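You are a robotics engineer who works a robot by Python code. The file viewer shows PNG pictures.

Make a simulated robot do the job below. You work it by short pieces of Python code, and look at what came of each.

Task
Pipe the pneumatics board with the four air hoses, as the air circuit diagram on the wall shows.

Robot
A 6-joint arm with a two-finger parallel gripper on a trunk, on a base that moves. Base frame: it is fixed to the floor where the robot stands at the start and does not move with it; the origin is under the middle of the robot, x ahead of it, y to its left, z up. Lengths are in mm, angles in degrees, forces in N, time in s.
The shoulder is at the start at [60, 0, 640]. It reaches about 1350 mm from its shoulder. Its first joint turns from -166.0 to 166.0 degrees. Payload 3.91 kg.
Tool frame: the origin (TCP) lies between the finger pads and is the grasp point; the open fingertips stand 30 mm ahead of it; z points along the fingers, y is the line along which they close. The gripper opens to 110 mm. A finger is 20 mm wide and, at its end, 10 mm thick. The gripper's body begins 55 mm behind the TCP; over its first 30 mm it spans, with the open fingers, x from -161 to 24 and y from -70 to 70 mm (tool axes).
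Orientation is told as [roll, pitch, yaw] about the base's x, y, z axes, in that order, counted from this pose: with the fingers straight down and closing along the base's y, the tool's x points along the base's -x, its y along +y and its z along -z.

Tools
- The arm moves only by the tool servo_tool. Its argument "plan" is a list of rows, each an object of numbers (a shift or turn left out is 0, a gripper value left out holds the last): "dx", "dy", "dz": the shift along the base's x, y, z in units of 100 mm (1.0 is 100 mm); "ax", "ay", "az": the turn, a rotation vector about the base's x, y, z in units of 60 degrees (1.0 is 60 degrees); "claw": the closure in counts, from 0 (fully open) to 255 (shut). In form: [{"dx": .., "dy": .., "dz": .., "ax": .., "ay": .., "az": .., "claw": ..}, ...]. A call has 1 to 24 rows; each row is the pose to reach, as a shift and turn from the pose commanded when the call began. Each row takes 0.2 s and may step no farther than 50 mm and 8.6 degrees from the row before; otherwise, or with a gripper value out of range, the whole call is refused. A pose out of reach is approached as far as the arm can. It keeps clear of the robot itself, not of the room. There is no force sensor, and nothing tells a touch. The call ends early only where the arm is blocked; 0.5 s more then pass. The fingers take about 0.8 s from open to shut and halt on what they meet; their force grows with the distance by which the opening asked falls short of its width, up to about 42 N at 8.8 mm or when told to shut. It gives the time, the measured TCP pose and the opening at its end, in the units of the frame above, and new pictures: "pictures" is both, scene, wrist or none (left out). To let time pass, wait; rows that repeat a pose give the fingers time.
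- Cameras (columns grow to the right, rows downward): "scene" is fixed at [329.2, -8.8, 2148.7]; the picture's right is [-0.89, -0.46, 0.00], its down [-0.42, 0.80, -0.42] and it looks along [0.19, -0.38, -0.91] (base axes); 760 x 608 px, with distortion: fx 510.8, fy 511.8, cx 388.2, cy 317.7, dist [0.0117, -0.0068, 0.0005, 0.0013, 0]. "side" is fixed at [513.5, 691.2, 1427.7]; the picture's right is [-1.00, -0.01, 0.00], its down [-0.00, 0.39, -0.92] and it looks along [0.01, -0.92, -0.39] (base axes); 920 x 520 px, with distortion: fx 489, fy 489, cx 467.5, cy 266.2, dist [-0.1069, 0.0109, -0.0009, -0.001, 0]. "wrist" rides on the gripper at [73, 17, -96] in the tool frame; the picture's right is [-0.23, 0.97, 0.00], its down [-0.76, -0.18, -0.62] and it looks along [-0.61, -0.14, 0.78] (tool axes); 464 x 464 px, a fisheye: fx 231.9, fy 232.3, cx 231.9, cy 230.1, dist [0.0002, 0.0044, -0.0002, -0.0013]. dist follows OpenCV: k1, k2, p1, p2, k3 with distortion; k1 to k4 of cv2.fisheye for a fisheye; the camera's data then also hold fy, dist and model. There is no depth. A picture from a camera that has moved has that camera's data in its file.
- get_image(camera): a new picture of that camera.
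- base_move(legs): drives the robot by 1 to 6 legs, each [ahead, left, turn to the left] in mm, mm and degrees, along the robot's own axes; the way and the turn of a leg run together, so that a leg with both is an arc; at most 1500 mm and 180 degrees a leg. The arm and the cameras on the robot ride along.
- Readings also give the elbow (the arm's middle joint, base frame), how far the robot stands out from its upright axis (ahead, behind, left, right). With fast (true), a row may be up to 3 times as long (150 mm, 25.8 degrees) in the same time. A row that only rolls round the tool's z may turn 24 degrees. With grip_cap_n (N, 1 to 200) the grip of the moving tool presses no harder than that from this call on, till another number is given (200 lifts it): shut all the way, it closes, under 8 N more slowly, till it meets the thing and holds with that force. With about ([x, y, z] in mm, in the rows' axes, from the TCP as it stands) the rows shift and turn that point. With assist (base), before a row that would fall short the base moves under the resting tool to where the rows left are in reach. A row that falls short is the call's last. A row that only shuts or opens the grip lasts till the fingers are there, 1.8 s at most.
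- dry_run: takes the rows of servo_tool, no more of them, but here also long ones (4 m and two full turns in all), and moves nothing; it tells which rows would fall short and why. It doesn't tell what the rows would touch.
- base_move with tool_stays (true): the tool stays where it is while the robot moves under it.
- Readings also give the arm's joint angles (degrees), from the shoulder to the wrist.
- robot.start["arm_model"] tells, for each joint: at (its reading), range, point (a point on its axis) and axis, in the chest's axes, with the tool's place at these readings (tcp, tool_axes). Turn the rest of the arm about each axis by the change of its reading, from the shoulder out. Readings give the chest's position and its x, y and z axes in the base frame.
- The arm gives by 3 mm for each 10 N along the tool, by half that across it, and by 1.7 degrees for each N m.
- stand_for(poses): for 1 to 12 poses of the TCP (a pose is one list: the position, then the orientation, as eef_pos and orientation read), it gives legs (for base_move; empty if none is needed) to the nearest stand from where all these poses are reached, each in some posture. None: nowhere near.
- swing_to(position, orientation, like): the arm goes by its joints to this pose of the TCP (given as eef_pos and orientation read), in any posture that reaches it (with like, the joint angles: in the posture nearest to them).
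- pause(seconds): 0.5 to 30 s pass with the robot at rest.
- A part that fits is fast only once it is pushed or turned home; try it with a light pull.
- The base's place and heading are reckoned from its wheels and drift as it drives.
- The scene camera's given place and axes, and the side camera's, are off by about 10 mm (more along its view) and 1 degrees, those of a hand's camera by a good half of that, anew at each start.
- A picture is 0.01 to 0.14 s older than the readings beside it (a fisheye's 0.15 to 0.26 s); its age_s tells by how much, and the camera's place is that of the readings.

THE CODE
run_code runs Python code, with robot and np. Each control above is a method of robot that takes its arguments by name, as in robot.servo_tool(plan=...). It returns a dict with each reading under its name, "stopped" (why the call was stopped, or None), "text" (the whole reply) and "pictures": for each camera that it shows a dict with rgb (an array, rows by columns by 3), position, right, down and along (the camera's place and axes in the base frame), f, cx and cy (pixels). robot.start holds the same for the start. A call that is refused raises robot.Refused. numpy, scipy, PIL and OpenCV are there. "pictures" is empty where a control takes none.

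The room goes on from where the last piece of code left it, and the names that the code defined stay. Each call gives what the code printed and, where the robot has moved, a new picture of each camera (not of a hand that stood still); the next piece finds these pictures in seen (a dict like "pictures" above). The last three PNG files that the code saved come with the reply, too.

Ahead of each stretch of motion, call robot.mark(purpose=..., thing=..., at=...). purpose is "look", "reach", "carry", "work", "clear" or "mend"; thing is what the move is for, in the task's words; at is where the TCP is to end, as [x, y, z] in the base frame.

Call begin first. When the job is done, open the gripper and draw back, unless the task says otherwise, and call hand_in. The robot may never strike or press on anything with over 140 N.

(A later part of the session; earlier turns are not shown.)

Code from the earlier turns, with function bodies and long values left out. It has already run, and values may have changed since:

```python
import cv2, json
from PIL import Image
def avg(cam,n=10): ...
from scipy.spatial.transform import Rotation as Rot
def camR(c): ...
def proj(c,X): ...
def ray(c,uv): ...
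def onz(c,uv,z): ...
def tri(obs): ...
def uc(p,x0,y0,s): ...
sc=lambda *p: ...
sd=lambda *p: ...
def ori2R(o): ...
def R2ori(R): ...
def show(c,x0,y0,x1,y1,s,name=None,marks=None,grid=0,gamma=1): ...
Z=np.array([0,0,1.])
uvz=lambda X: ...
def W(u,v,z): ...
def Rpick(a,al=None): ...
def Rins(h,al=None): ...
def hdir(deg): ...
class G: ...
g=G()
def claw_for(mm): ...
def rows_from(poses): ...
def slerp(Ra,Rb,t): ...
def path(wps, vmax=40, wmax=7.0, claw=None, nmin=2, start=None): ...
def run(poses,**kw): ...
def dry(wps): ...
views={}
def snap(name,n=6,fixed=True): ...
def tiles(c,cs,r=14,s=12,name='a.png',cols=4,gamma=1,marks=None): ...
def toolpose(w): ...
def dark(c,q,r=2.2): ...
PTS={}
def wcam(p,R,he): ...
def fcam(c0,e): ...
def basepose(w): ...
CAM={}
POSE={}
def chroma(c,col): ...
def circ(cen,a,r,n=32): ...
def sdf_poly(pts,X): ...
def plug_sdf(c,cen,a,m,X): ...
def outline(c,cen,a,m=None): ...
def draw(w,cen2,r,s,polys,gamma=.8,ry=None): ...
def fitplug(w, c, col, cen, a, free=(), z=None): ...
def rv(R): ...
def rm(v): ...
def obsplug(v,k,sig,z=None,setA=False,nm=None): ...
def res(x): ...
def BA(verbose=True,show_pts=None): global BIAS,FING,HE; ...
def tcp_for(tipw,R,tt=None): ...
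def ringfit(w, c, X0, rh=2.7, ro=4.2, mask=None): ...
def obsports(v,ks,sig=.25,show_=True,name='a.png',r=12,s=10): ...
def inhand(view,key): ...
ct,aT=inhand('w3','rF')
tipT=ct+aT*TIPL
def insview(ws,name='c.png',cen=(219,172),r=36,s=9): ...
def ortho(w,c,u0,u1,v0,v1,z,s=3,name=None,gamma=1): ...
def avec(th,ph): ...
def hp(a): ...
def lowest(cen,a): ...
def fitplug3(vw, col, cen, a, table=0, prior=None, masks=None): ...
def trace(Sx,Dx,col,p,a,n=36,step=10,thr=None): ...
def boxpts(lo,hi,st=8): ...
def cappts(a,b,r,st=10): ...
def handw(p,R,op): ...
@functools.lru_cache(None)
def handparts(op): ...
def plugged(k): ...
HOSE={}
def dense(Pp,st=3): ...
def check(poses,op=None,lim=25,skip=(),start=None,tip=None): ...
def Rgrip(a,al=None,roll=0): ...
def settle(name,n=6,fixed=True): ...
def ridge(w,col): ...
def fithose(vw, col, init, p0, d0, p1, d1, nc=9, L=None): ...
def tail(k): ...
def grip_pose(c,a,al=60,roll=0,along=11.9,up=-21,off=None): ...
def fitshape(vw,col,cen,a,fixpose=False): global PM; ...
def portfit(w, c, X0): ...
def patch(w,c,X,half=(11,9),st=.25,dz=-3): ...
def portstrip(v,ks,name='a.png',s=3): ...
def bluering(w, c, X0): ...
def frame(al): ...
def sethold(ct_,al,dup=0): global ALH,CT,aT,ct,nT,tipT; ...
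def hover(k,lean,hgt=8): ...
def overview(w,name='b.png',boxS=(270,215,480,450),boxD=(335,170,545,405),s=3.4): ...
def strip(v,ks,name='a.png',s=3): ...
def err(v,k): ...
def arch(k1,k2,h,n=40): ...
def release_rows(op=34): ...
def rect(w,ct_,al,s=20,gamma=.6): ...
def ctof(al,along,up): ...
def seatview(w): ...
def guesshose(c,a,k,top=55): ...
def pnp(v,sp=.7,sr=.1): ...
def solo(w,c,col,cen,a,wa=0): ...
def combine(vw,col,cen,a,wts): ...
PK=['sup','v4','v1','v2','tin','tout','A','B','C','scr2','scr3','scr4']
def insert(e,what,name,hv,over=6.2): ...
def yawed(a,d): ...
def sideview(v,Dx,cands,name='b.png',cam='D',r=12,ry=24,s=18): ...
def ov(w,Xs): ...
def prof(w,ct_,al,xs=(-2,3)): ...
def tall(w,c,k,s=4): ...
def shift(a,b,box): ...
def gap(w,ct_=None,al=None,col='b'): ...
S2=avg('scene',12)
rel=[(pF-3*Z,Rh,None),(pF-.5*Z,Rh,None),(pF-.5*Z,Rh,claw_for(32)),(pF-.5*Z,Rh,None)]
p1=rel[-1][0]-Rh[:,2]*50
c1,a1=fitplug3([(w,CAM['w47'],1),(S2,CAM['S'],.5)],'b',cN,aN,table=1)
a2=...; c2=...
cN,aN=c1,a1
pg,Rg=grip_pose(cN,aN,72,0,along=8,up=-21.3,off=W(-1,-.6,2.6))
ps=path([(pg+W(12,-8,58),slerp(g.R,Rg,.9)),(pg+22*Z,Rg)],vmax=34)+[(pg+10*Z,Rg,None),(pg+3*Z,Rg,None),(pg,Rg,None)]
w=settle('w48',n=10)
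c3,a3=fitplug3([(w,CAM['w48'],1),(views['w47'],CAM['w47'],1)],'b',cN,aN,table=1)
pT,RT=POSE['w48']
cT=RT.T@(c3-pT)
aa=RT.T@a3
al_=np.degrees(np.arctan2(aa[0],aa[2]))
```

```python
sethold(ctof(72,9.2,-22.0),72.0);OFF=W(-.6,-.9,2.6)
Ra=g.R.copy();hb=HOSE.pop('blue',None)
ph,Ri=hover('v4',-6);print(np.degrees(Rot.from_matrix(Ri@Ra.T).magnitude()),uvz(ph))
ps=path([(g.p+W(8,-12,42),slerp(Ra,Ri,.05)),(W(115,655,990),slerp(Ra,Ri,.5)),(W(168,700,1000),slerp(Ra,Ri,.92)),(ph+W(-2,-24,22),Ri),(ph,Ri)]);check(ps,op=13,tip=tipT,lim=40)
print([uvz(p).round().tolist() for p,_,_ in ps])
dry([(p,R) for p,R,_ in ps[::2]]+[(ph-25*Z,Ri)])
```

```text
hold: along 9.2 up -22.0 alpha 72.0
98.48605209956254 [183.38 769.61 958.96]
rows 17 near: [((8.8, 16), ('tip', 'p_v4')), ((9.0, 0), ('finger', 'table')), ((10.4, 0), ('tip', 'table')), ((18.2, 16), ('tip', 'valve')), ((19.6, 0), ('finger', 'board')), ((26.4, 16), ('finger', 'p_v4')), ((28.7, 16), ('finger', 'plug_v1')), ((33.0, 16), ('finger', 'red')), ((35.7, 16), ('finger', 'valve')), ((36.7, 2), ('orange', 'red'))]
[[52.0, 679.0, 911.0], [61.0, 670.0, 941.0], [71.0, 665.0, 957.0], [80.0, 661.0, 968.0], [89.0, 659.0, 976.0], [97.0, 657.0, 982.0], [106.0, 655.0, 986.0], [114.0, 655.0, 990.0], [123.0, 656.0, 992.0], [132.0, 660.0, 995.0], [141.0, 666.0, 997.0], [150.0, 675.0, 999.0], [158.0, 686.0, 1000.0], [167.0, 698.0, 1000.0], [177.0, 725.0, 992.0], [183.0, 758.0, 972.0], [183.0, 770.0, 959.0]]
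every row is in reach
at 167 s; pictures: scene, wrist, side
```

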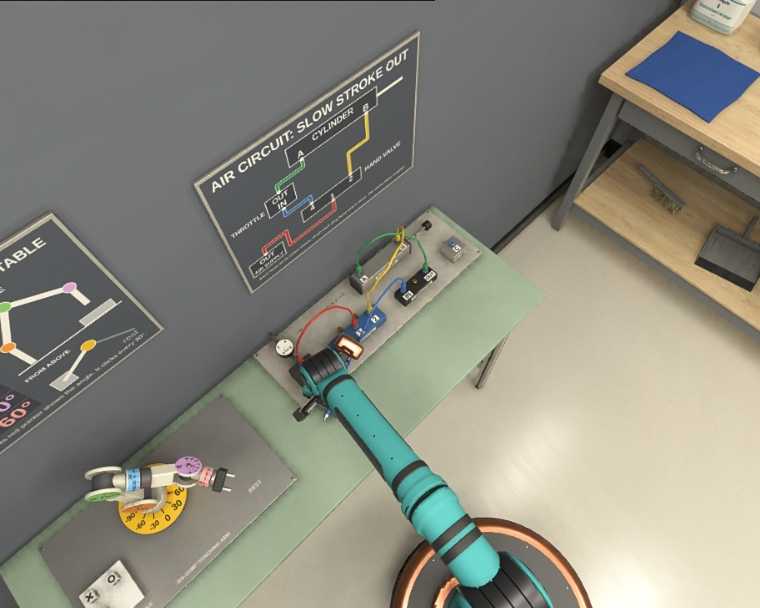

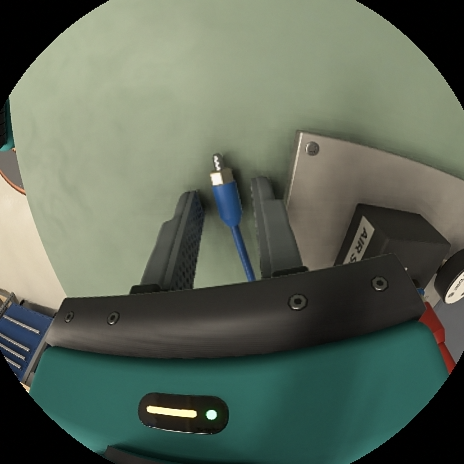

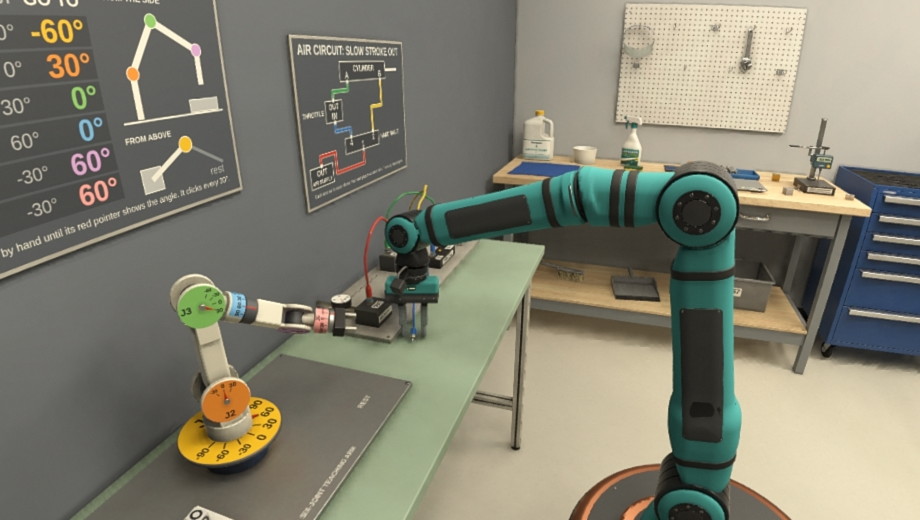

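```python
ph,Ri=hover('v4',5)
ps=path([(g.p+W(8,-12,42),slerp(Ra,Ri,.05)),(W(120,655,990),slerp(Ra,Ri,.5)),(W(175,700,1000),slerp(Ra,Ri,.92)),(ph+W(0,-24,22),Ri),(ph,Ri)]);check(ps,op=13,tip=tipT,lim=30)
check([(ph-25*Z,Ri)],op=32,start=(ph,Ri),skip=['p_v4'],lim=25)
run([(g.p,g.R,255)])
robot.mark(purpose='carry',thing='blue air hose to hand valve port 4',at=ph.tolist())
if 10<g.last['opening']<15:
    run(ps)
    w=settle('w49',n=12)
    show(w,0,0,464,330,3,'a.png',marks=proj(CAM['w49'],[PTS[k] for k in PK]));overview(w)
    Image.fromarray(np.hstack([rect(views['w48'],ct,ALH),rect(views['w34'],ctof(60,12.4,-23.8),60),rect(w,ct,ALH)])).save('c.png')
```

```text
rows 18 near: [((8.8, 17), ('tip', 'p_v4')), ((8.9, 0), ('finger', 'table')), ((10.4, 0), ('tip', 'table')), ((18.2, 17), ('tip', 'valve')), ((19.5, 0), ('finger', 'board')), ((24.9, 17), ('finger', 'plug_v1')), ((26.4, 17), ('finger', 'p_v4'))]
rows 1 near: [((10.7, 0), ('finger', 'valve')), ((15.2, 0), ('finger', 'plug_v1')), ((16.5, 0), ('finger', 'p_v1')), ((16.8, 0), ('cam', 'table')), ((20.5, 0), ('finger', 'red'))]
t 167.2 uvz [ 49.01 684.12 893.5 ] meas-cmd [-0.11 -0.52  3.1 ] [0.25 0.   0.18] open 12.1 j [25.4, 5.3, 0.0, 102.8, 5.5, 74.3, 62.4]  
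t 171.3 uvz [186.8  768.97 962.3 ] meas-cmd [-0.79 -0.61  3.34] [ 0.02  0.1  -0.14] open 12.1 j [40.7, 0.4, 0.0, 116.4, 103.0, 27.4, -113.9]  
w49 cam in tool [ 73.71  18.02 -95.78] cam in cmd tool [ 70.57  18.82 -97.25] rot [-0.09  0.21 -0.08]
  eef [186.93 769.22 962.  ] eef-cmd [-0.66 -0.36  3.04] cam-cmd [-1.59 -0.63  2.76] open 12.1
at 172 s; pictures: scene, wrist, side, a.png, b.png, c.png
```

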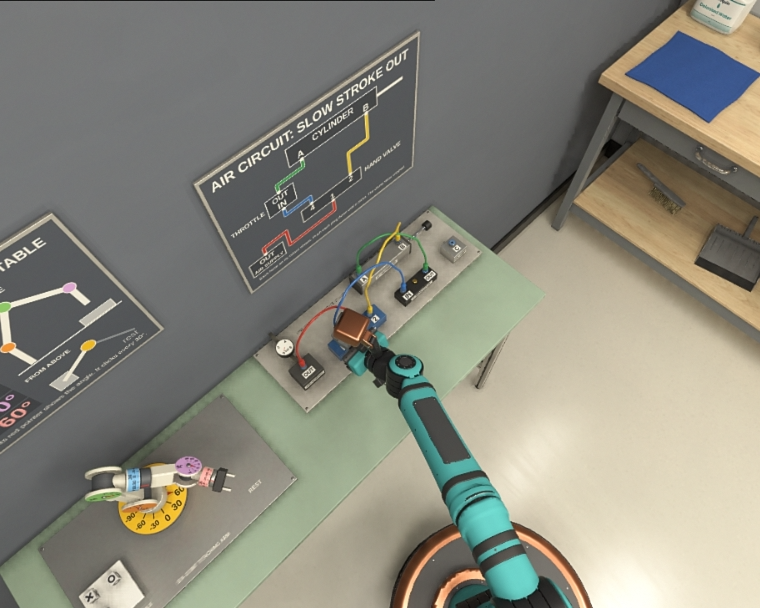

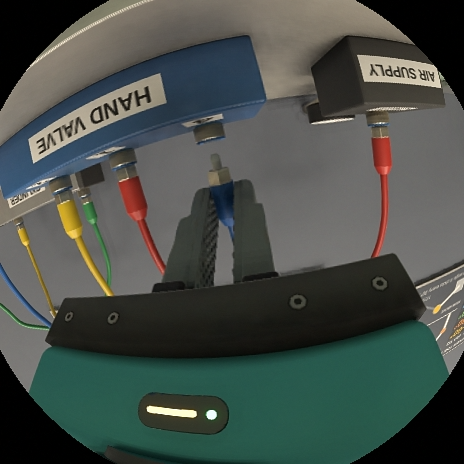

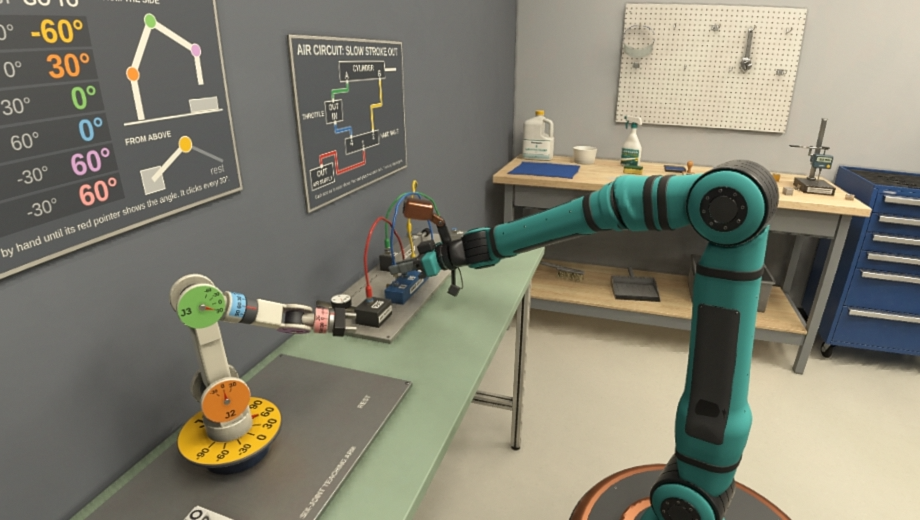

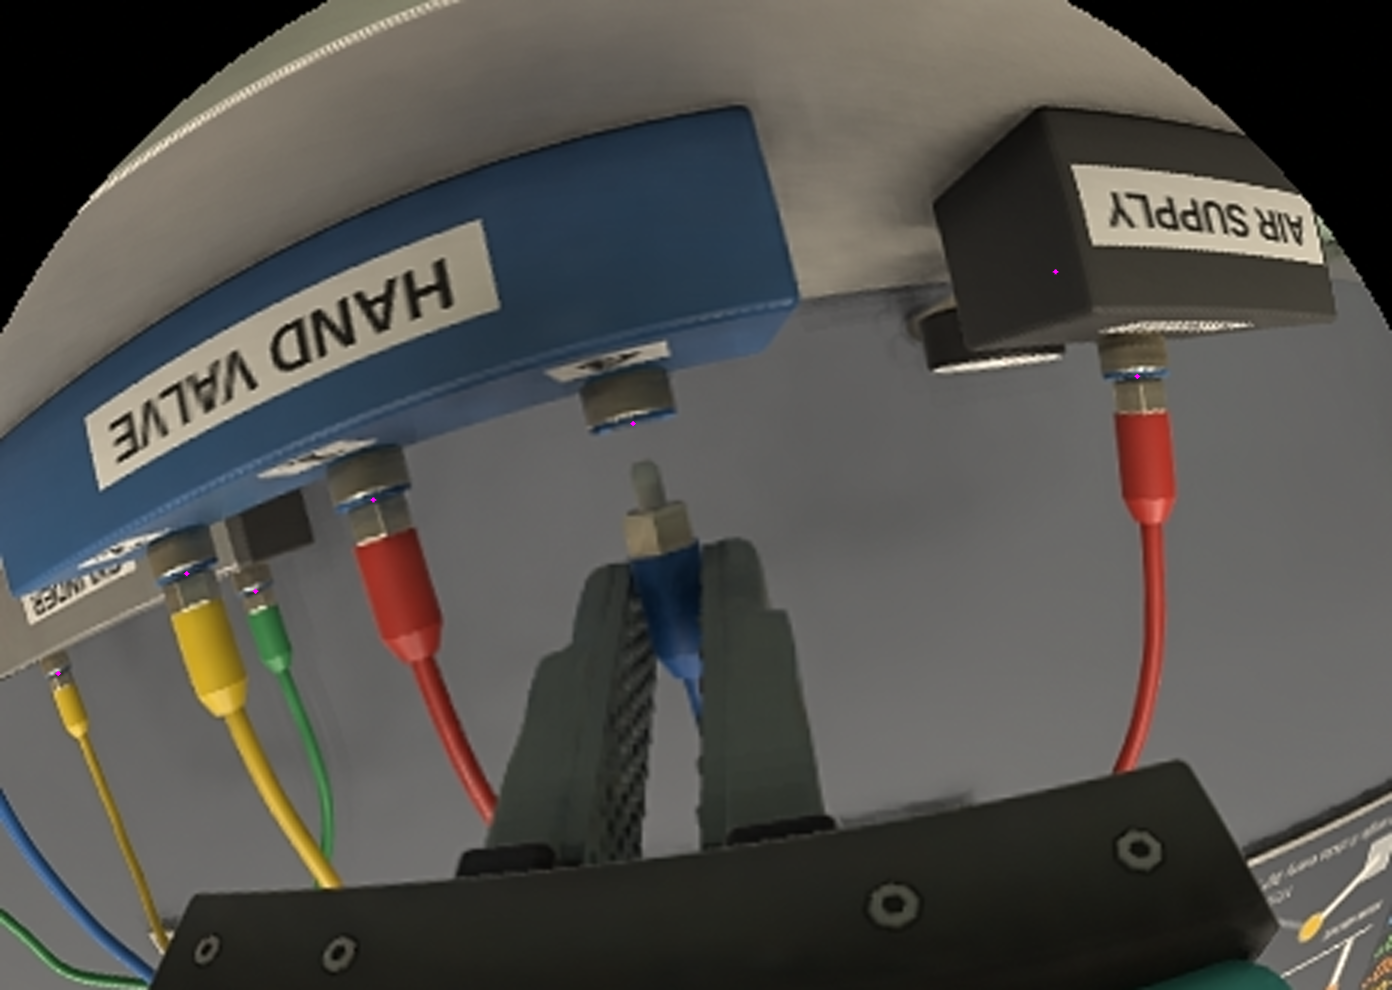

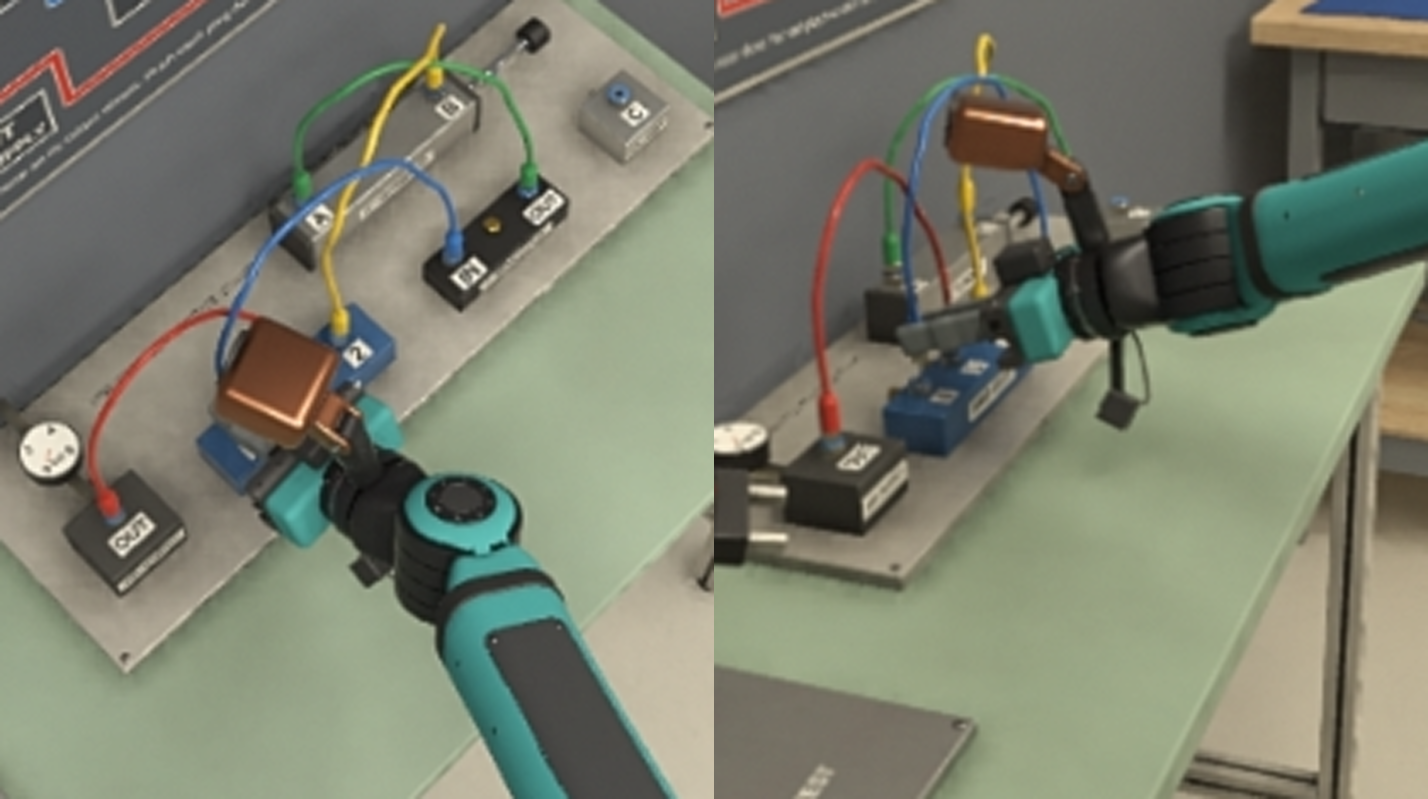

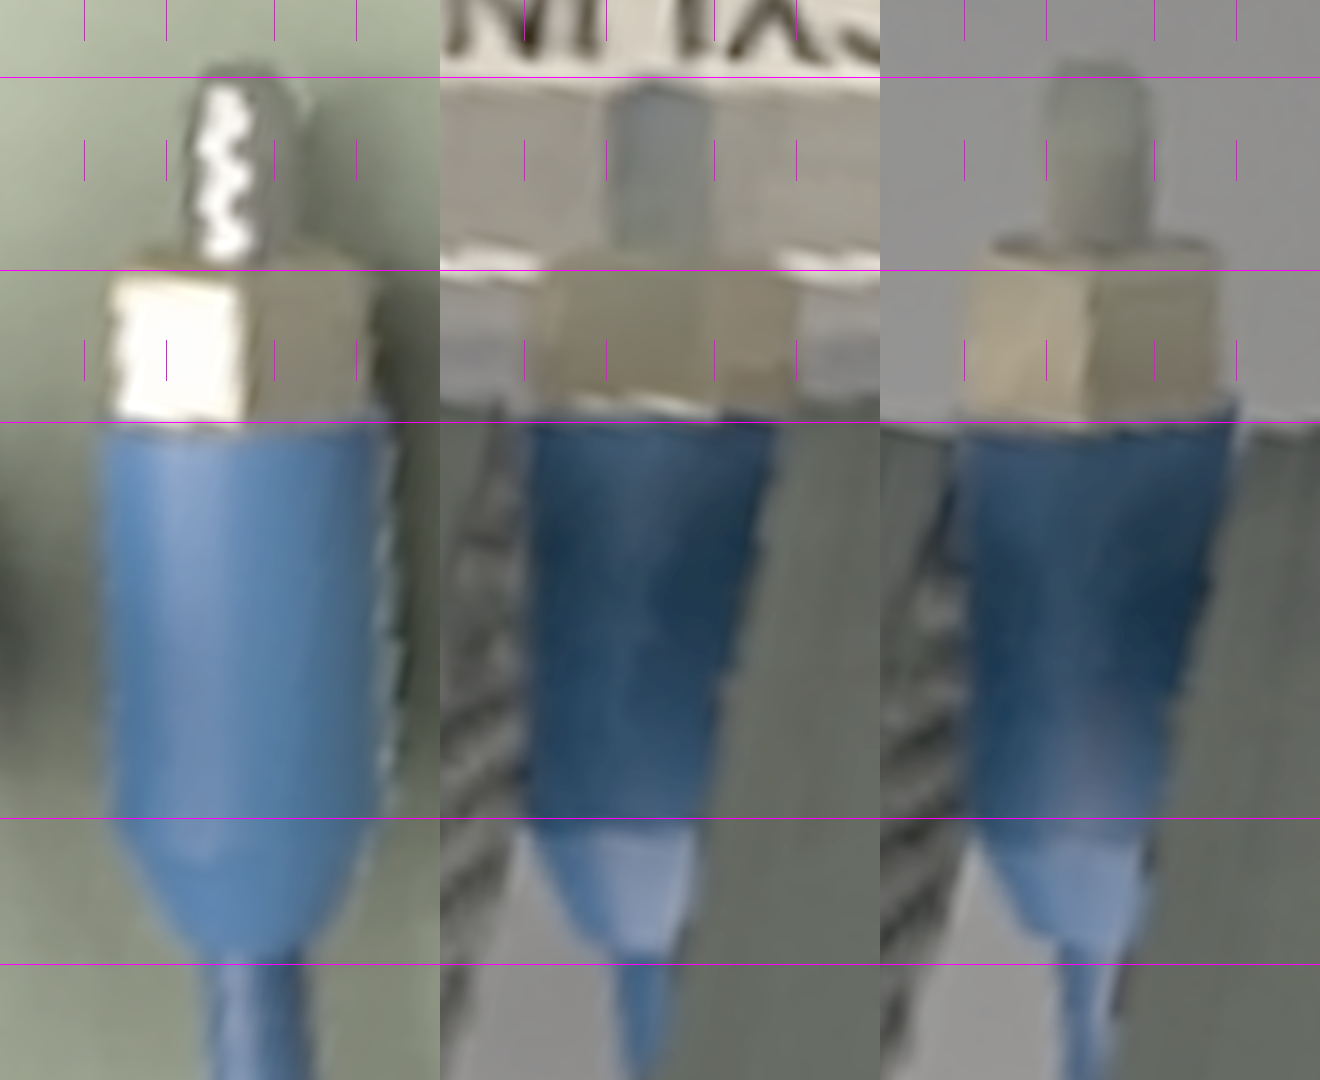

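```python
pk=strip('w49',['v1','v4','sup'],s=4.5);pk2=strip('w49',['v2','A','B'],name='b.png',s=4.5)
Image.fromarray(np.hstack([tall(views['w49'],CAM['w49'],k) for k in ('v2','v1','sup','A')])).save('c.png')
```

```text
at 172 s; pictures: a.png, b.png, c.png
```

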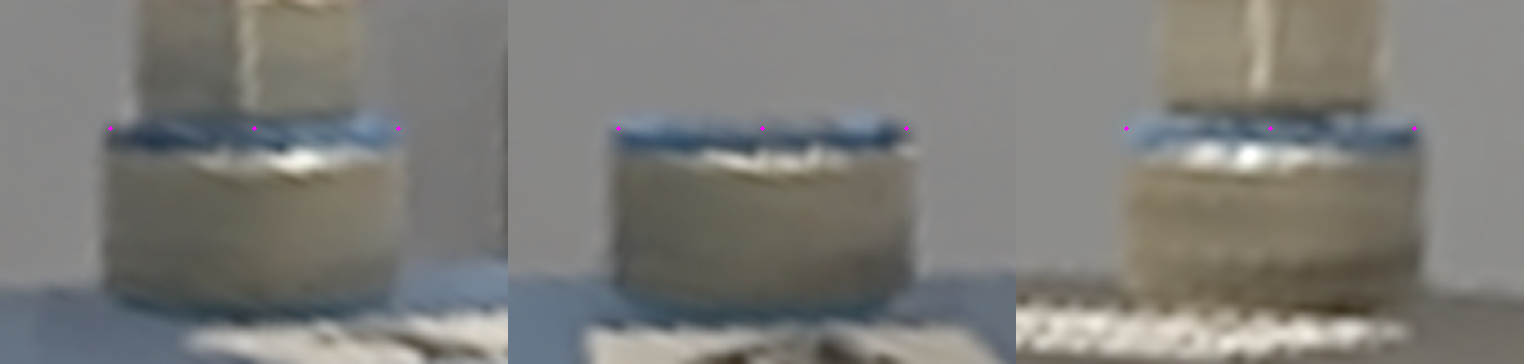

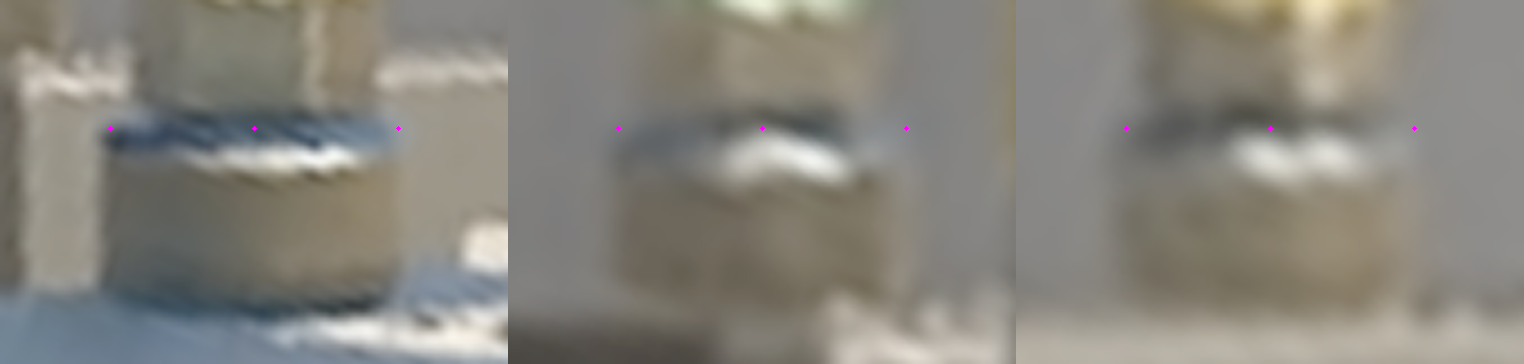

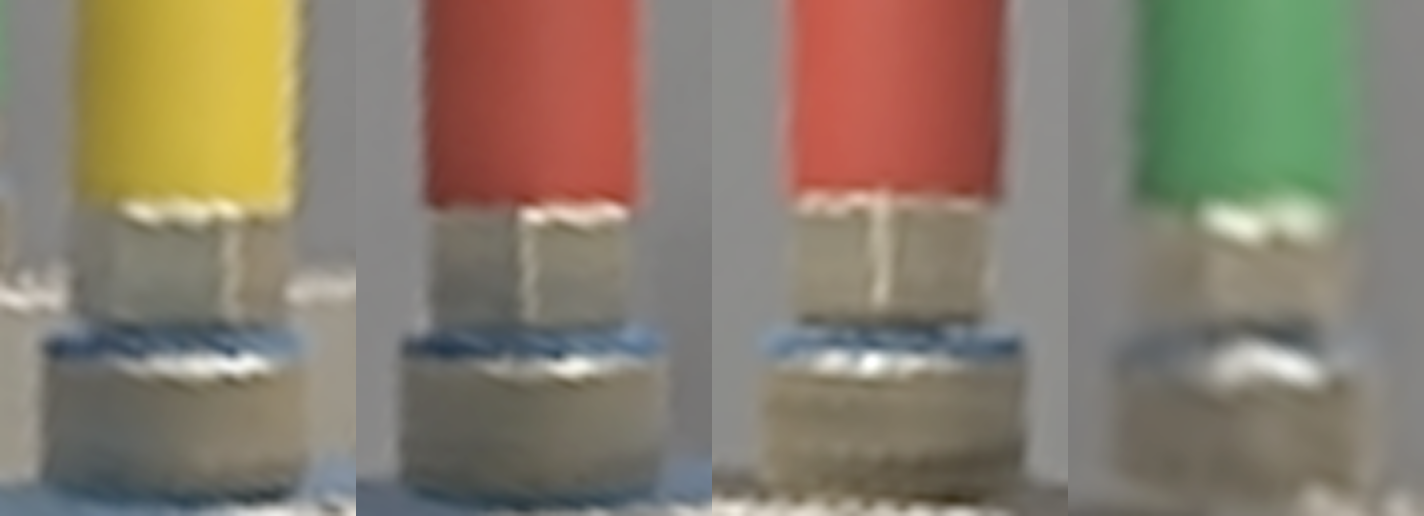

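```python
pk('v1',252,120,.2);pk('v4',762,120,.15);pk('sup',1274,119);pk2('v2',251,120);pk2('A',758,124,.5);pk2('B',1266,120,.6)
pnp('w49');sethold(ctof(72,9.5,-21.7),72.0);e=err('w49','v4');print(uvz(e))
def insert2(e,what,name,hv,over=8.5,pull=1.6):
    global pSeat
    p0_=g.p-np.array([e[0],e[1],0]);h=e[2];z0=POSE[hv][0][2]-g.p[2];R=g.R;pSeat=p0_-Z*(h+9.8)
    robot.mark(purpose='work',thing=what,at=(pSeat+OFF).tolist())
    r=run([(p0_-Z*max(h-4,1),R,None),(p0_-Z*h,R,None),(p0_-Z*(h+4.5),R,None)])
    lag=np.array(r['eef_pos'])[2]-g.p[2]-z0
    if lag>3.9 or r['stopped']:
        print('RESISTS EARLY',lag);w=settle(name);w['contact']=True;seatview(w);return False
    r=run([(pSeat+.5*Z,R,None),(pSeat-4.5*Z,R,None),(pSeat-(over-.5)*Z,R,None),(pSeat-over*Z,R,None)])
    lag=np.array(r['eef_pos'])[2]-g.p[2]-z0;print('press lag',lag)
    if lag>over+2.0 or r['stopped']:
        print('NOT HOME');w=settle(name);w['contact']=True;seatview(w);return False
    run([(pSeat-2*Z,R,None),(pSeat+pull*Z,R,None)])
    w=settle(name,n=12);w['contact']=True;print('pull lag',w['p'][2]-g.p[2]-z0);seatview(w);return True
if np.hypot(e[0],e[1])<2:
    print(insert2(e,'blue air hose plug into hand valve port 4','w50','w49'));w=views['w50'];print(gap(w))
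    Image.fromarray(np.hstack([tall(w,CAM['w50'],k) for k in ('v2','v1','v4','sup')])).save('a.png');overview(w)
```

```text
v1 -0.11 0.44
v4 0.0 0.44
sup 0.22 0.5
v2 -0.17 0.44
A -0.22 0.22
B -0.22 0.44
pnp [-0.03 -0.29 -0.43] [-0.01  0.01  0.  ] [-0.01 -0.01  0.    0.01  0.03 -0.05 -0.   -0.03 -0.01  0.16 -0.03 -0.04]
hold: along 9.5 up -21.7 alpha 72.0
tip-port uvz [-0.17 -0.16  7.61] in hand: depth -0.16 side 0.18 axis [ 0. -0. -1.] true-cmd [-0.83 -0.69  2.56] port px res [0.   0.01]
[-0.17 -0.16  7.61]
t 172.8 uvz [186.51 770.24 952.4 ] meas-cmd [-1.26  0.5   5.55] [ 0.   -0.41  0.04] open 12.5 j [40.7, 0.9, 0.0, 117.0, 105.7, 27.9, -116.8]  
t 174.0 uvz [186.39 768.94 944.5 ] meas-cmd [-1.38 -0.8  11.45] [-0.36 -1.35 -0.03] open 12.5 j [40.8, 1.4, 0.0, 117.9, 109.8, 28.9, -121.2]  
press lag 8.889213315929169
t 174.8 uvz [187.93 770.05 944.9 ] meas-cmd [0.16 0.32 1.75] [ 0.11 -0.23 -0.07] open 12.5 j [40.8, 1.2, 0.0, 117.5, 106.8, 28.2, -118.1]  
w50 cam in tool [ 73.09  17.2  -97.63] cam in cmd tool [ 71.62  17.25 -97.62] rot [-0.03  0.04 -0.07]
  eef [187.93 770.05 944.9 ] eef-cmd [0.16 0.32 1.75] cam-cmd [ 0.06 -1.32  2.29] open 12.5
pull lag -0.8107866840708766
True
(np.float64(9.3), np.float64(20.55))
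at 175 s; pictures: scene, wrist, side, c.png, a.png, b.png
```

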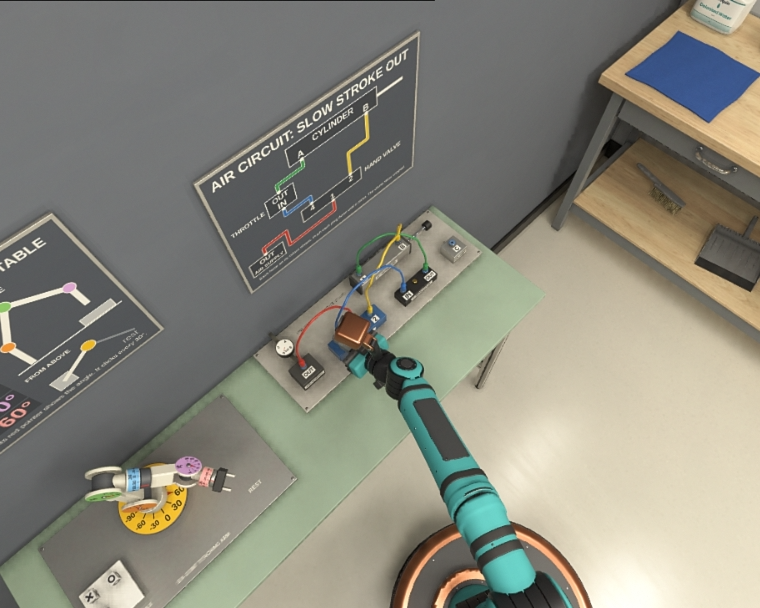

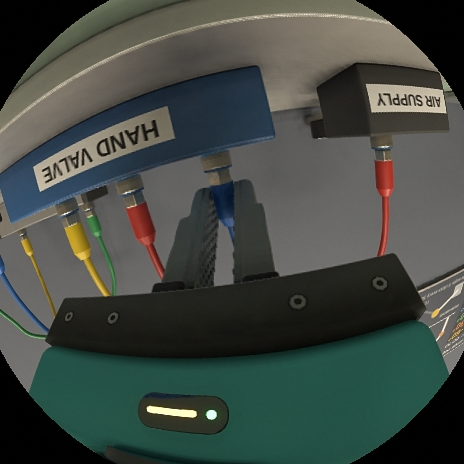

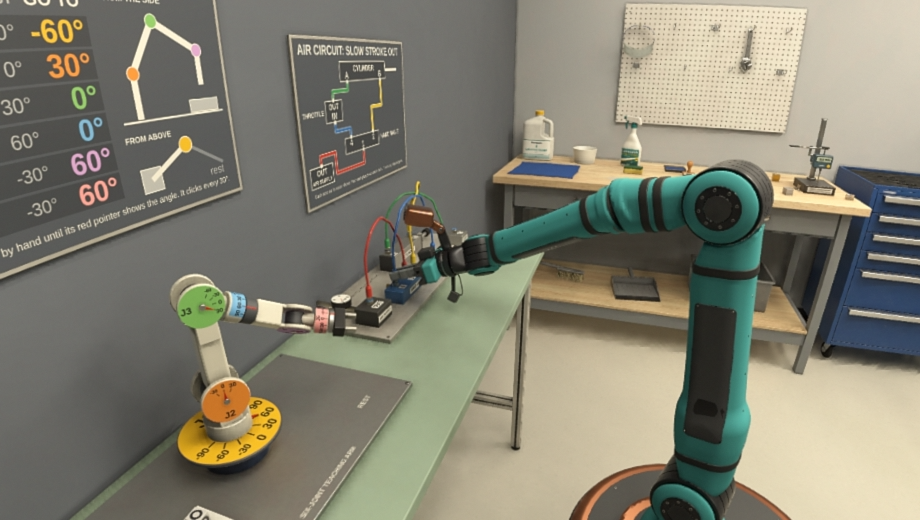

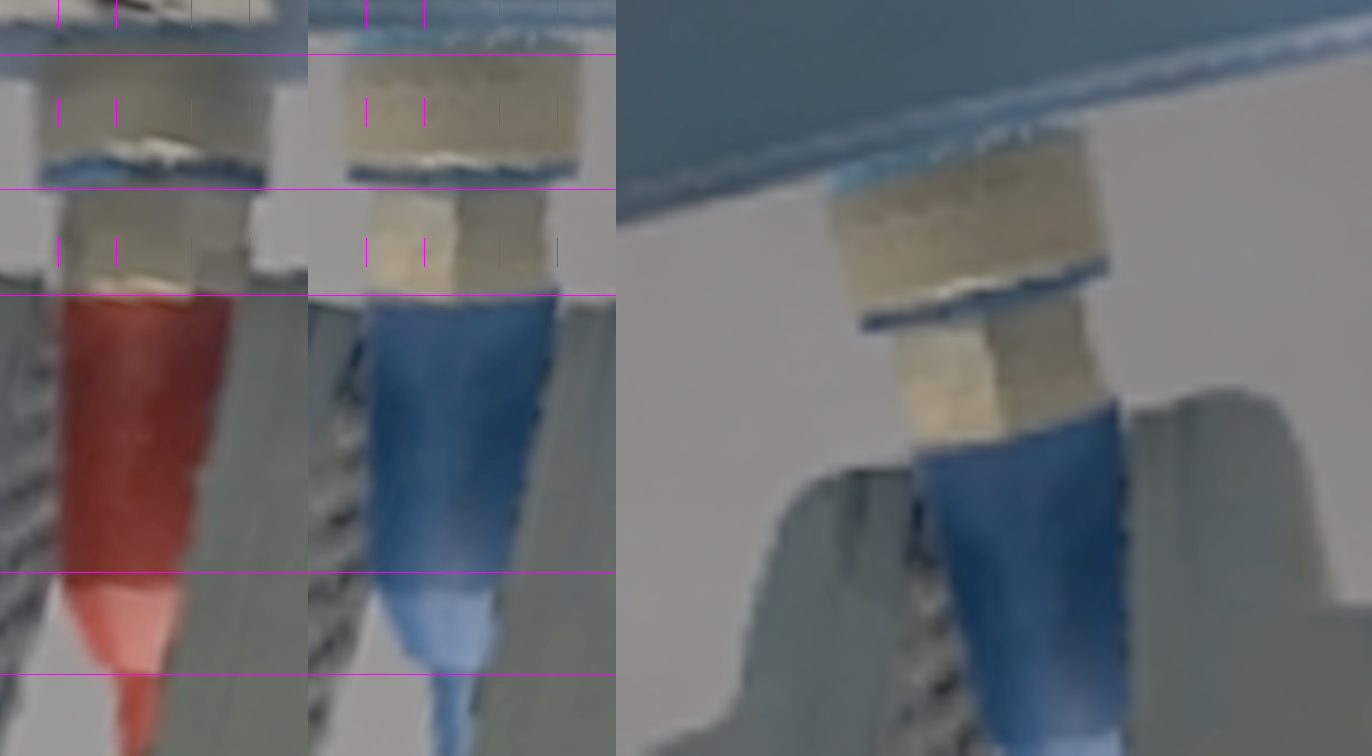

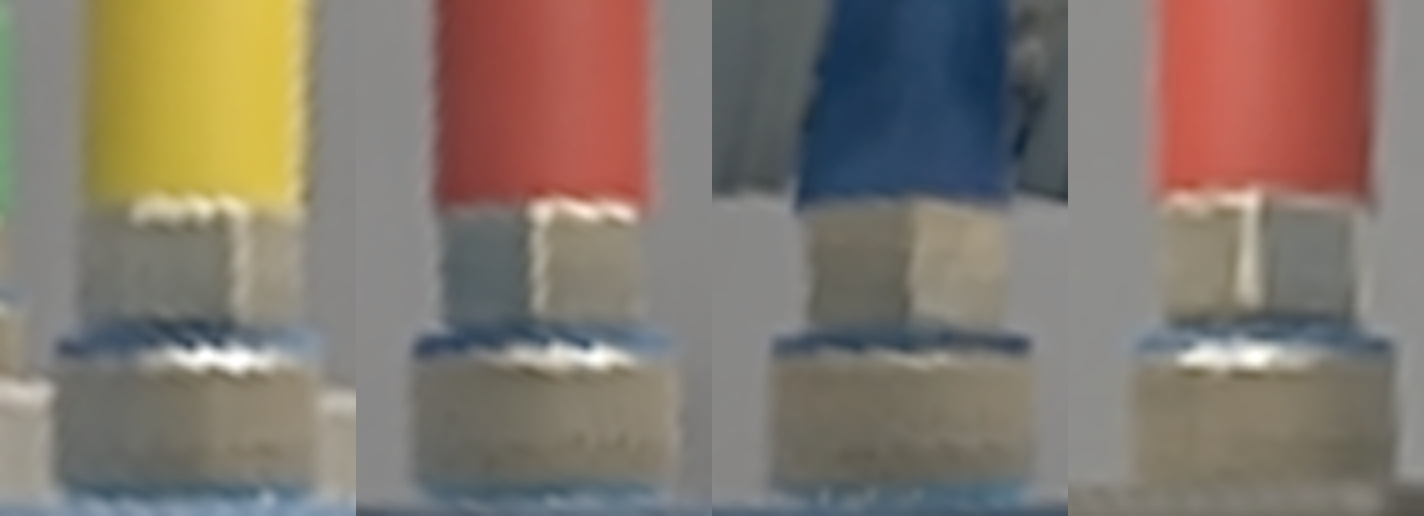

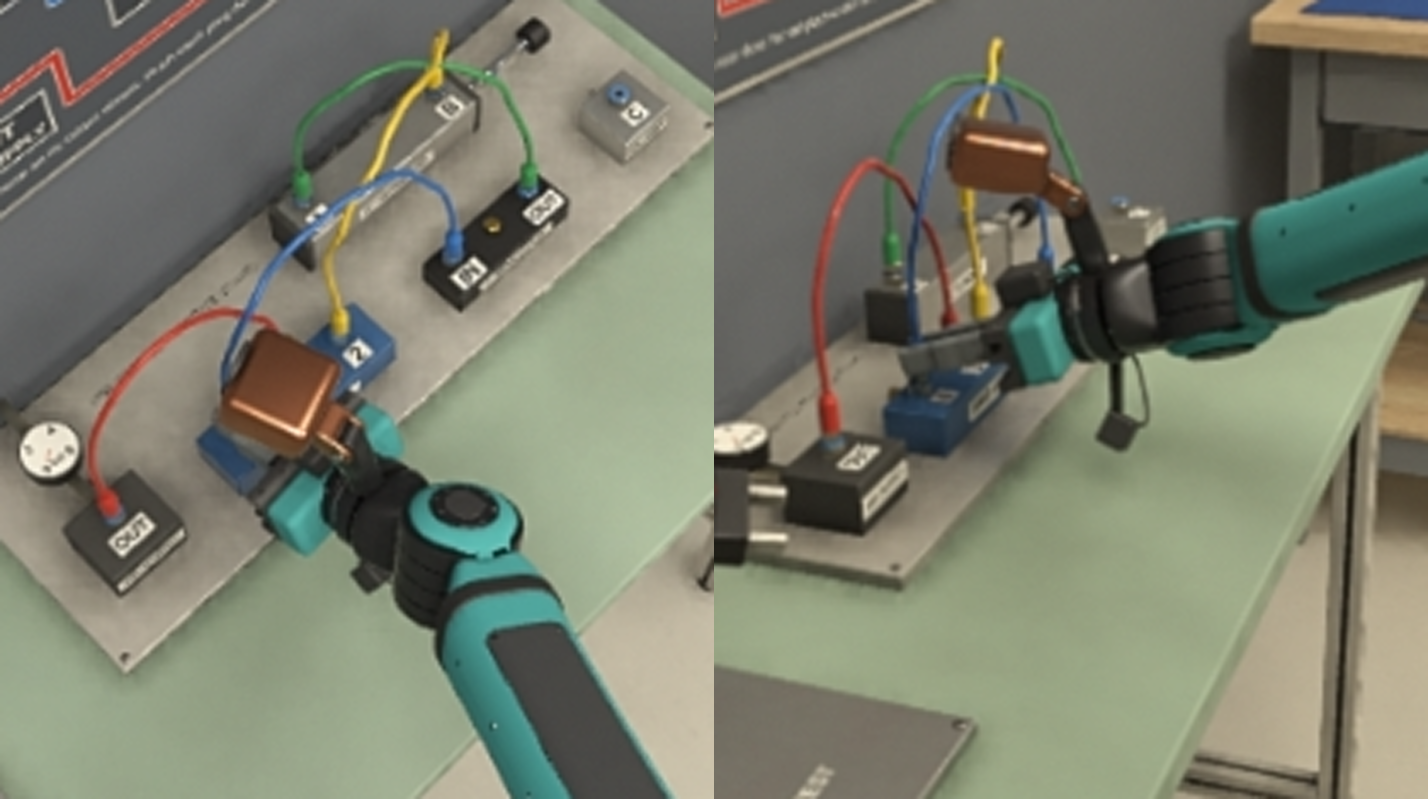

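```python
def unwrap(w,c,k,s=30,dxy=np.zeros(3)):
    X=PTS[k]+dxy;d=c['position']-X;d[2]=0;d/=np.linalg.norm(d);e=np.cross(Z,d)
    xs,zs=np.meshgrid(np.linspace(-.9,.9,200),np.arange(12,-6,-1/s));r=np.where(zs>3,6.8,8.1)
    Pp=X+r[...,None]*(np.cos(xs)[...,None]*d+np.sin(xs)[...,None]*e)+zs[...,None]*Z
    q=proj(c,Pp.reshape(-1,3)).astype(np.float32);im=cv2.remap(w['rgb'],q[:,0].reshape(xs.shape),q[:,1].reshape(xs.shape),cv2.INTER_CUBIC)
    return im,zs[:,0]
COL={'sup':'r','v1':'r','v2':'y','B':'y','A':'g','tout':'g','tin':'b','v4':'b'}
def seat(v,k):
    im,z=unwrap(views[v],CAM[v],k);f=im.astype(float);lin=(f/255)**2.2
    out=[]
    for c0 in range(0,200,25):
        pr=f[:,c0:c0+25].mean(1);R_,G_,B_=pr.T
        ch={'r':R_-G_,'y':(R_+G_)/2-B_,'g':G_-R_,'b':B_-R_}[COL[k]];pb=B_-R_
        hi=np.median(ch[z>10.5]);lo=np.median(ch[(z<5)&(z>3.2)]);zb=z[np.argmax(ch<(hi+lo)/2)]
        m=(z<1.5)&(z>-3);i=np.argmax(np.where(m,pb,-999));lo=np.median(pb[z<-4.2]);j=i+np.argmax(pb[i:]<(pb[i]+lo)/2)
        out.append(zb-z[j])
    return np.median(out),np.std(out),im
L=[('w50','v4'),('w50','v1'),('w50','v2'),('w50','sup'),('w49','v1'),('w49','v2'),('w49','sup'),('w14','sup'),('w24','A'),('w32','B'),('w27','v2'),('w9','v1'),('w46','tout'),('w46','tin'),('w42','tout'),('w40_3','tin')]
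T=[]
for v,k in L:
    m,sd,im=seat(v,k);print(v,k,round(m,2),round(sd,2));im=np.ascontiguousarray((255*(im/255.)**.65).astype(np.uint8));cv2.putText(im,v+' '+k,(5,25),0,.7,(255,255,255),2);T.append(im)
Image.fromarray(np.vstack([np.hstack(T[:8]),np.hstack(T[8:])])).save('a.png')
```

```text
w50 v4 9.17 0.11
w50 v1 8.98 0.12
w50 v2 9.32 0.18
w50 sup 9.75 0.06
w49 v1 9.07 0.09
w49 v2 9.3 0.17
w49 sup 9.83 0.08
w14 sup 9.15 0.24
w24 A 9.25 0.14
w32 B 9.02 0.26
w27 v2 8.77 0.19
w9 v1 8.82 0.18
w46 tout 9.12 0.13
w46 tin 9.2 0.12
w42 tout 10.07 0.07
w40_3 tin 8.98 0.08
at 175 s; pictures: a.png
```

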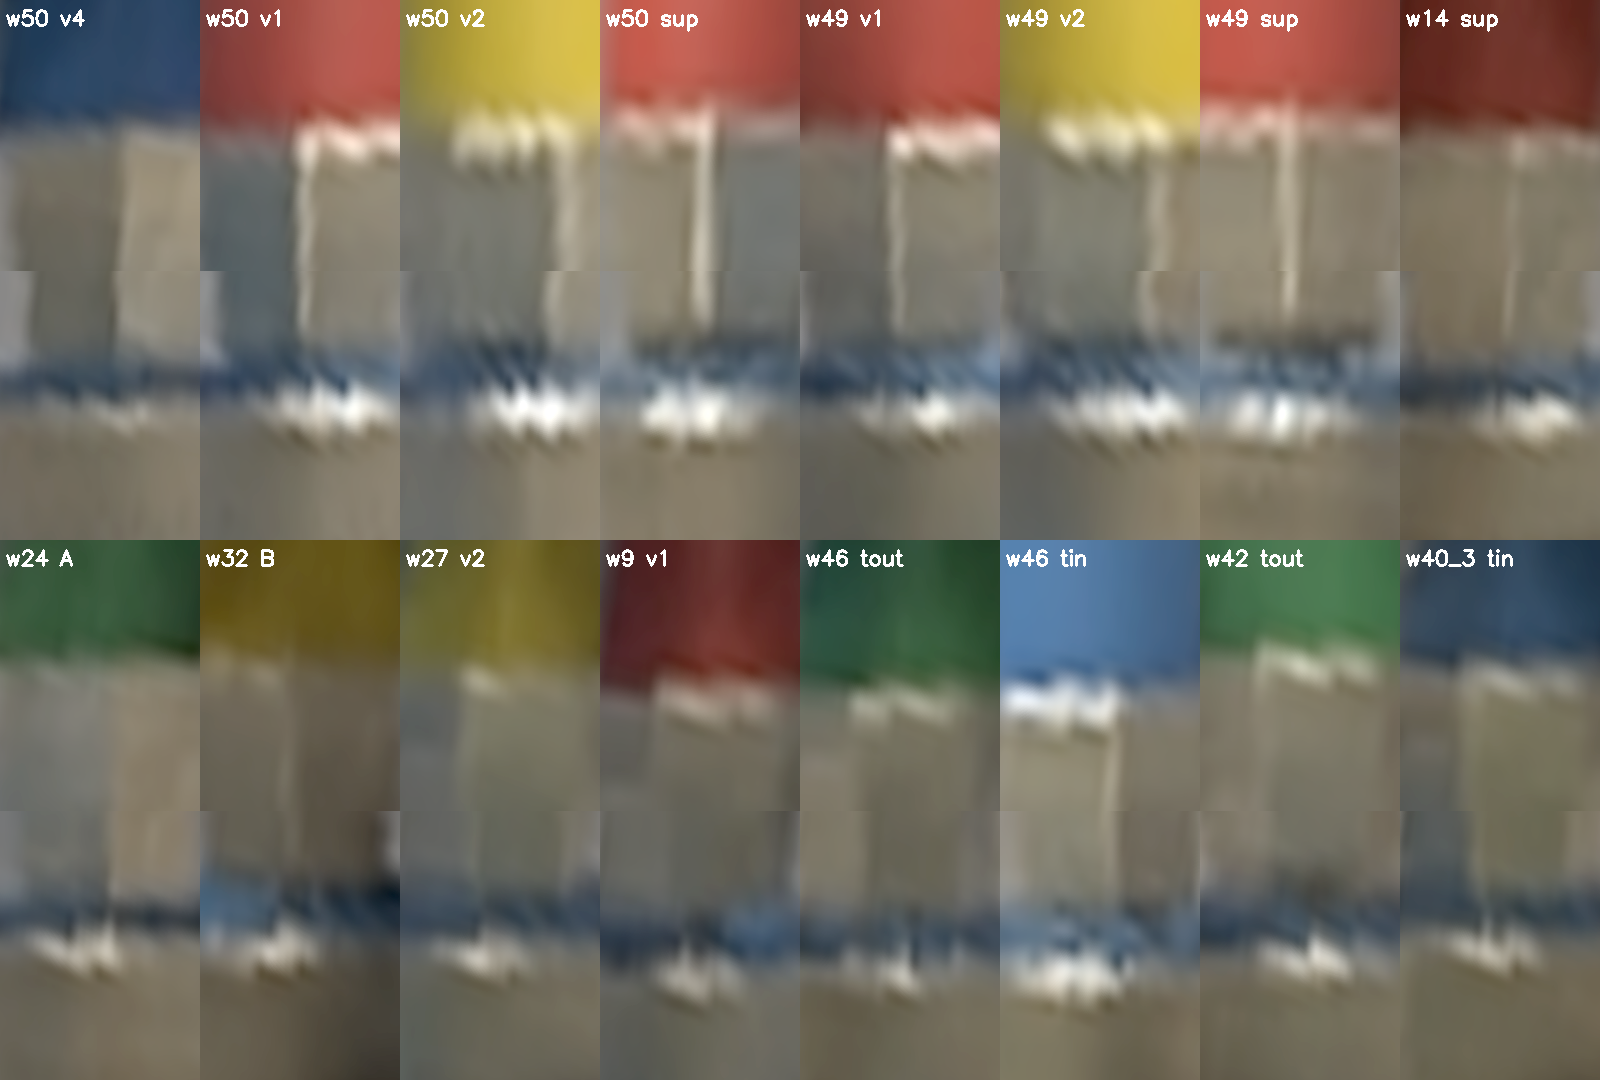

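```python
L=[('w26','A'),('w27','A'),('w34','A'),('w35','A'),('w37','A'),('w31','A'),('w32','A'),('w49','A'),('w34','B'),('w35','B'),('w37','B'),('w40_3','B'),('w34','v1'),('w35','v1'),('w42','v2'),('w27','sup')]
T=[]
for v,k in L:
    m,sd,im=seat(v,k);d=np.linalg.norm(CAM[v]['position']-PTS[k]);print(v,k,round(d),round(m,2),round(sd,2))
    t=np.ascontiguousarray(tall(views[v],CAM[v],k,s=2.2));cv2.putText(t,v+' '+k,(5,25),0,.7,(255,255,255),2);T.append(t)
Image.fromarray(np.vstack([np.hstack(T[:8]),np.hstack(T[8:])])).save('a.png')
```

```text
w26 A 252 9.75 0.12
w27 A 251 9.92 0.25
w34 A 259 9.77 0.1
w35 A 259 10.02 0.25
w37 A 260 9.9 0.16
w31 A 253 9.68 0.07
w32 A 253 9.83 0.12
w49 A 299 10.05 0.23
w34 B 276 9.85 0.21
w35 B 276 9.67 0.22
w37 B 276 9.72 0.24
w40_3 B 277 9.93 0.2
w34 v1 221 9.17 0.16
w35 v1 219 9.27 0.12
w42 v2 245 9.45 0.15
w27 sup 279 10.17 0.05
at 175 s; pictures: a.png
```

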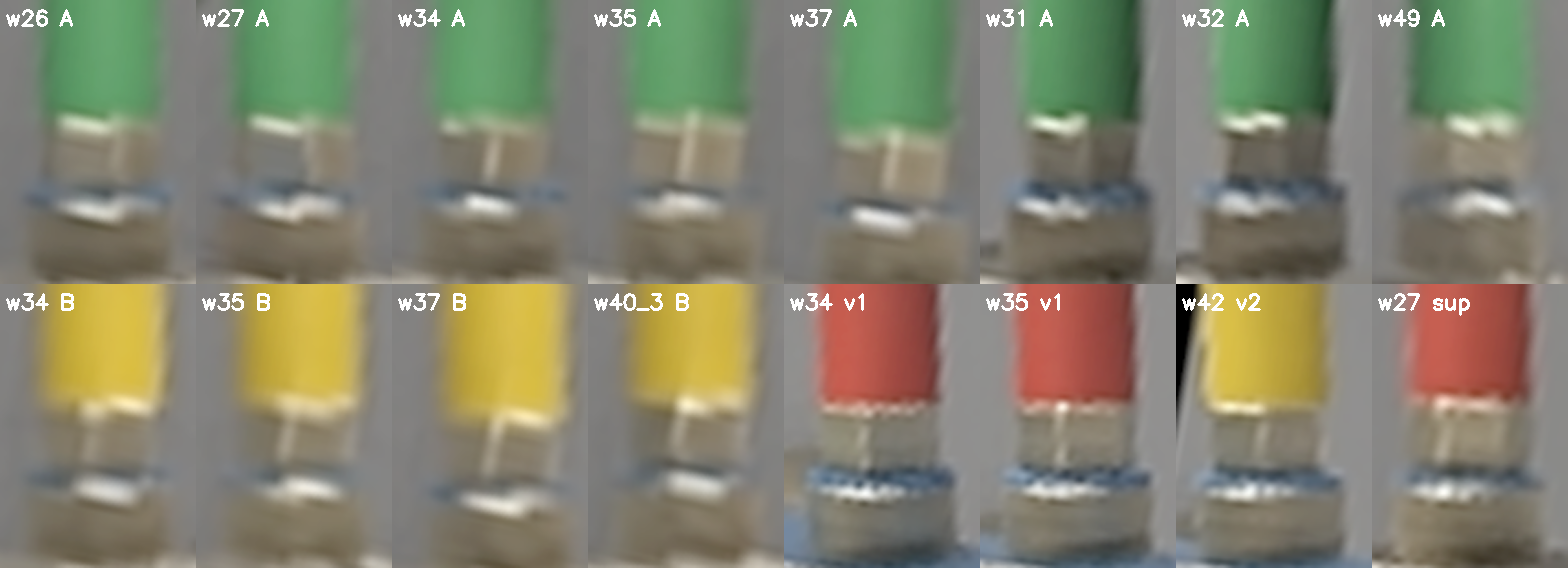

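```python
plugged('v4');w=views['w50']
HOSE['blue']=fithose([(w['S'],CAM['S']),(w['D'],CAM['D'])],'b',arch('v4','tin',150),tail('v4'),Z,tail('tin'),Z,L=433,nc=7)
ov(w,[HOSE['blue']])
Rv=g.R.copy();pn=pSeat+.3*Z
Rs_=Rins(hdir(15),np.radians(72));OFF=W(-.8,-.7,2.6)
pS=PTS['sup']+.5*Z-Rs_@ctof(72,9.3+17.5,-21.7)-OFF;print(uvz(pS))
rel=[(pn,Rv,claw_for(32)),(pn,Rv,None)]
ps=path([(pn-Rv[:,2]*34,Rv),((pn+pS)/2-Rv[:,2]*48+4*Z,slerp(Rv,Rs_,.5)),(pS-Rs_[:,2]*34,Rs_),(pS,Rs_)],start=(pn,Rv),vmax=26)
check(rel+ps+[(pS-9*Z,Rs_,None)],op=32,lim=25);print([uvz(p).round().tolist() for p,_,_ in ps])
dry([(p,R) for p,R,_ in ps])
```

```text
b length 431.0 top [ 306.95  787.82 1105.46]
[ 76.4  780.49 947.04]
rows 12 near: [((6.2, 11), ('finger', 'p_sup')), ((6.7, 10), ('finger', 'plug_sup')), ((7.3, 2), ('finger', 'plug_v4')), ((9.3, 11), ('finger', 'supply')), ((12.1, 0), ('finger', 'p_v4')), ((12.3, 9), ('finger', 'red')), ((12.8, 2), ('finger', 'blue')), ((15.0, 2), ('finger', 'plug_v1')), ((18.6, 1), ('finger', 'valve')), ((20.9, 11), ('cam', 'table')), ((21.1, 0), ('finger', 'p_v1'))]
[[190.0, 758.0, 945.0], [190.0, 737.0, 953.0], [169.0, 732.0, 960.0], [147.0, 730.0, 963.0], [124.0, 731.0, 963.0], [102.0, 737.0, 961.0], [84.0, 750.0, 957.0], [77.0, 771.0, 950.0], [76.0, 780.0, 947.0]]
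every row is in reach
at 175 s; pictures: scene, wrist, side, b.png
```

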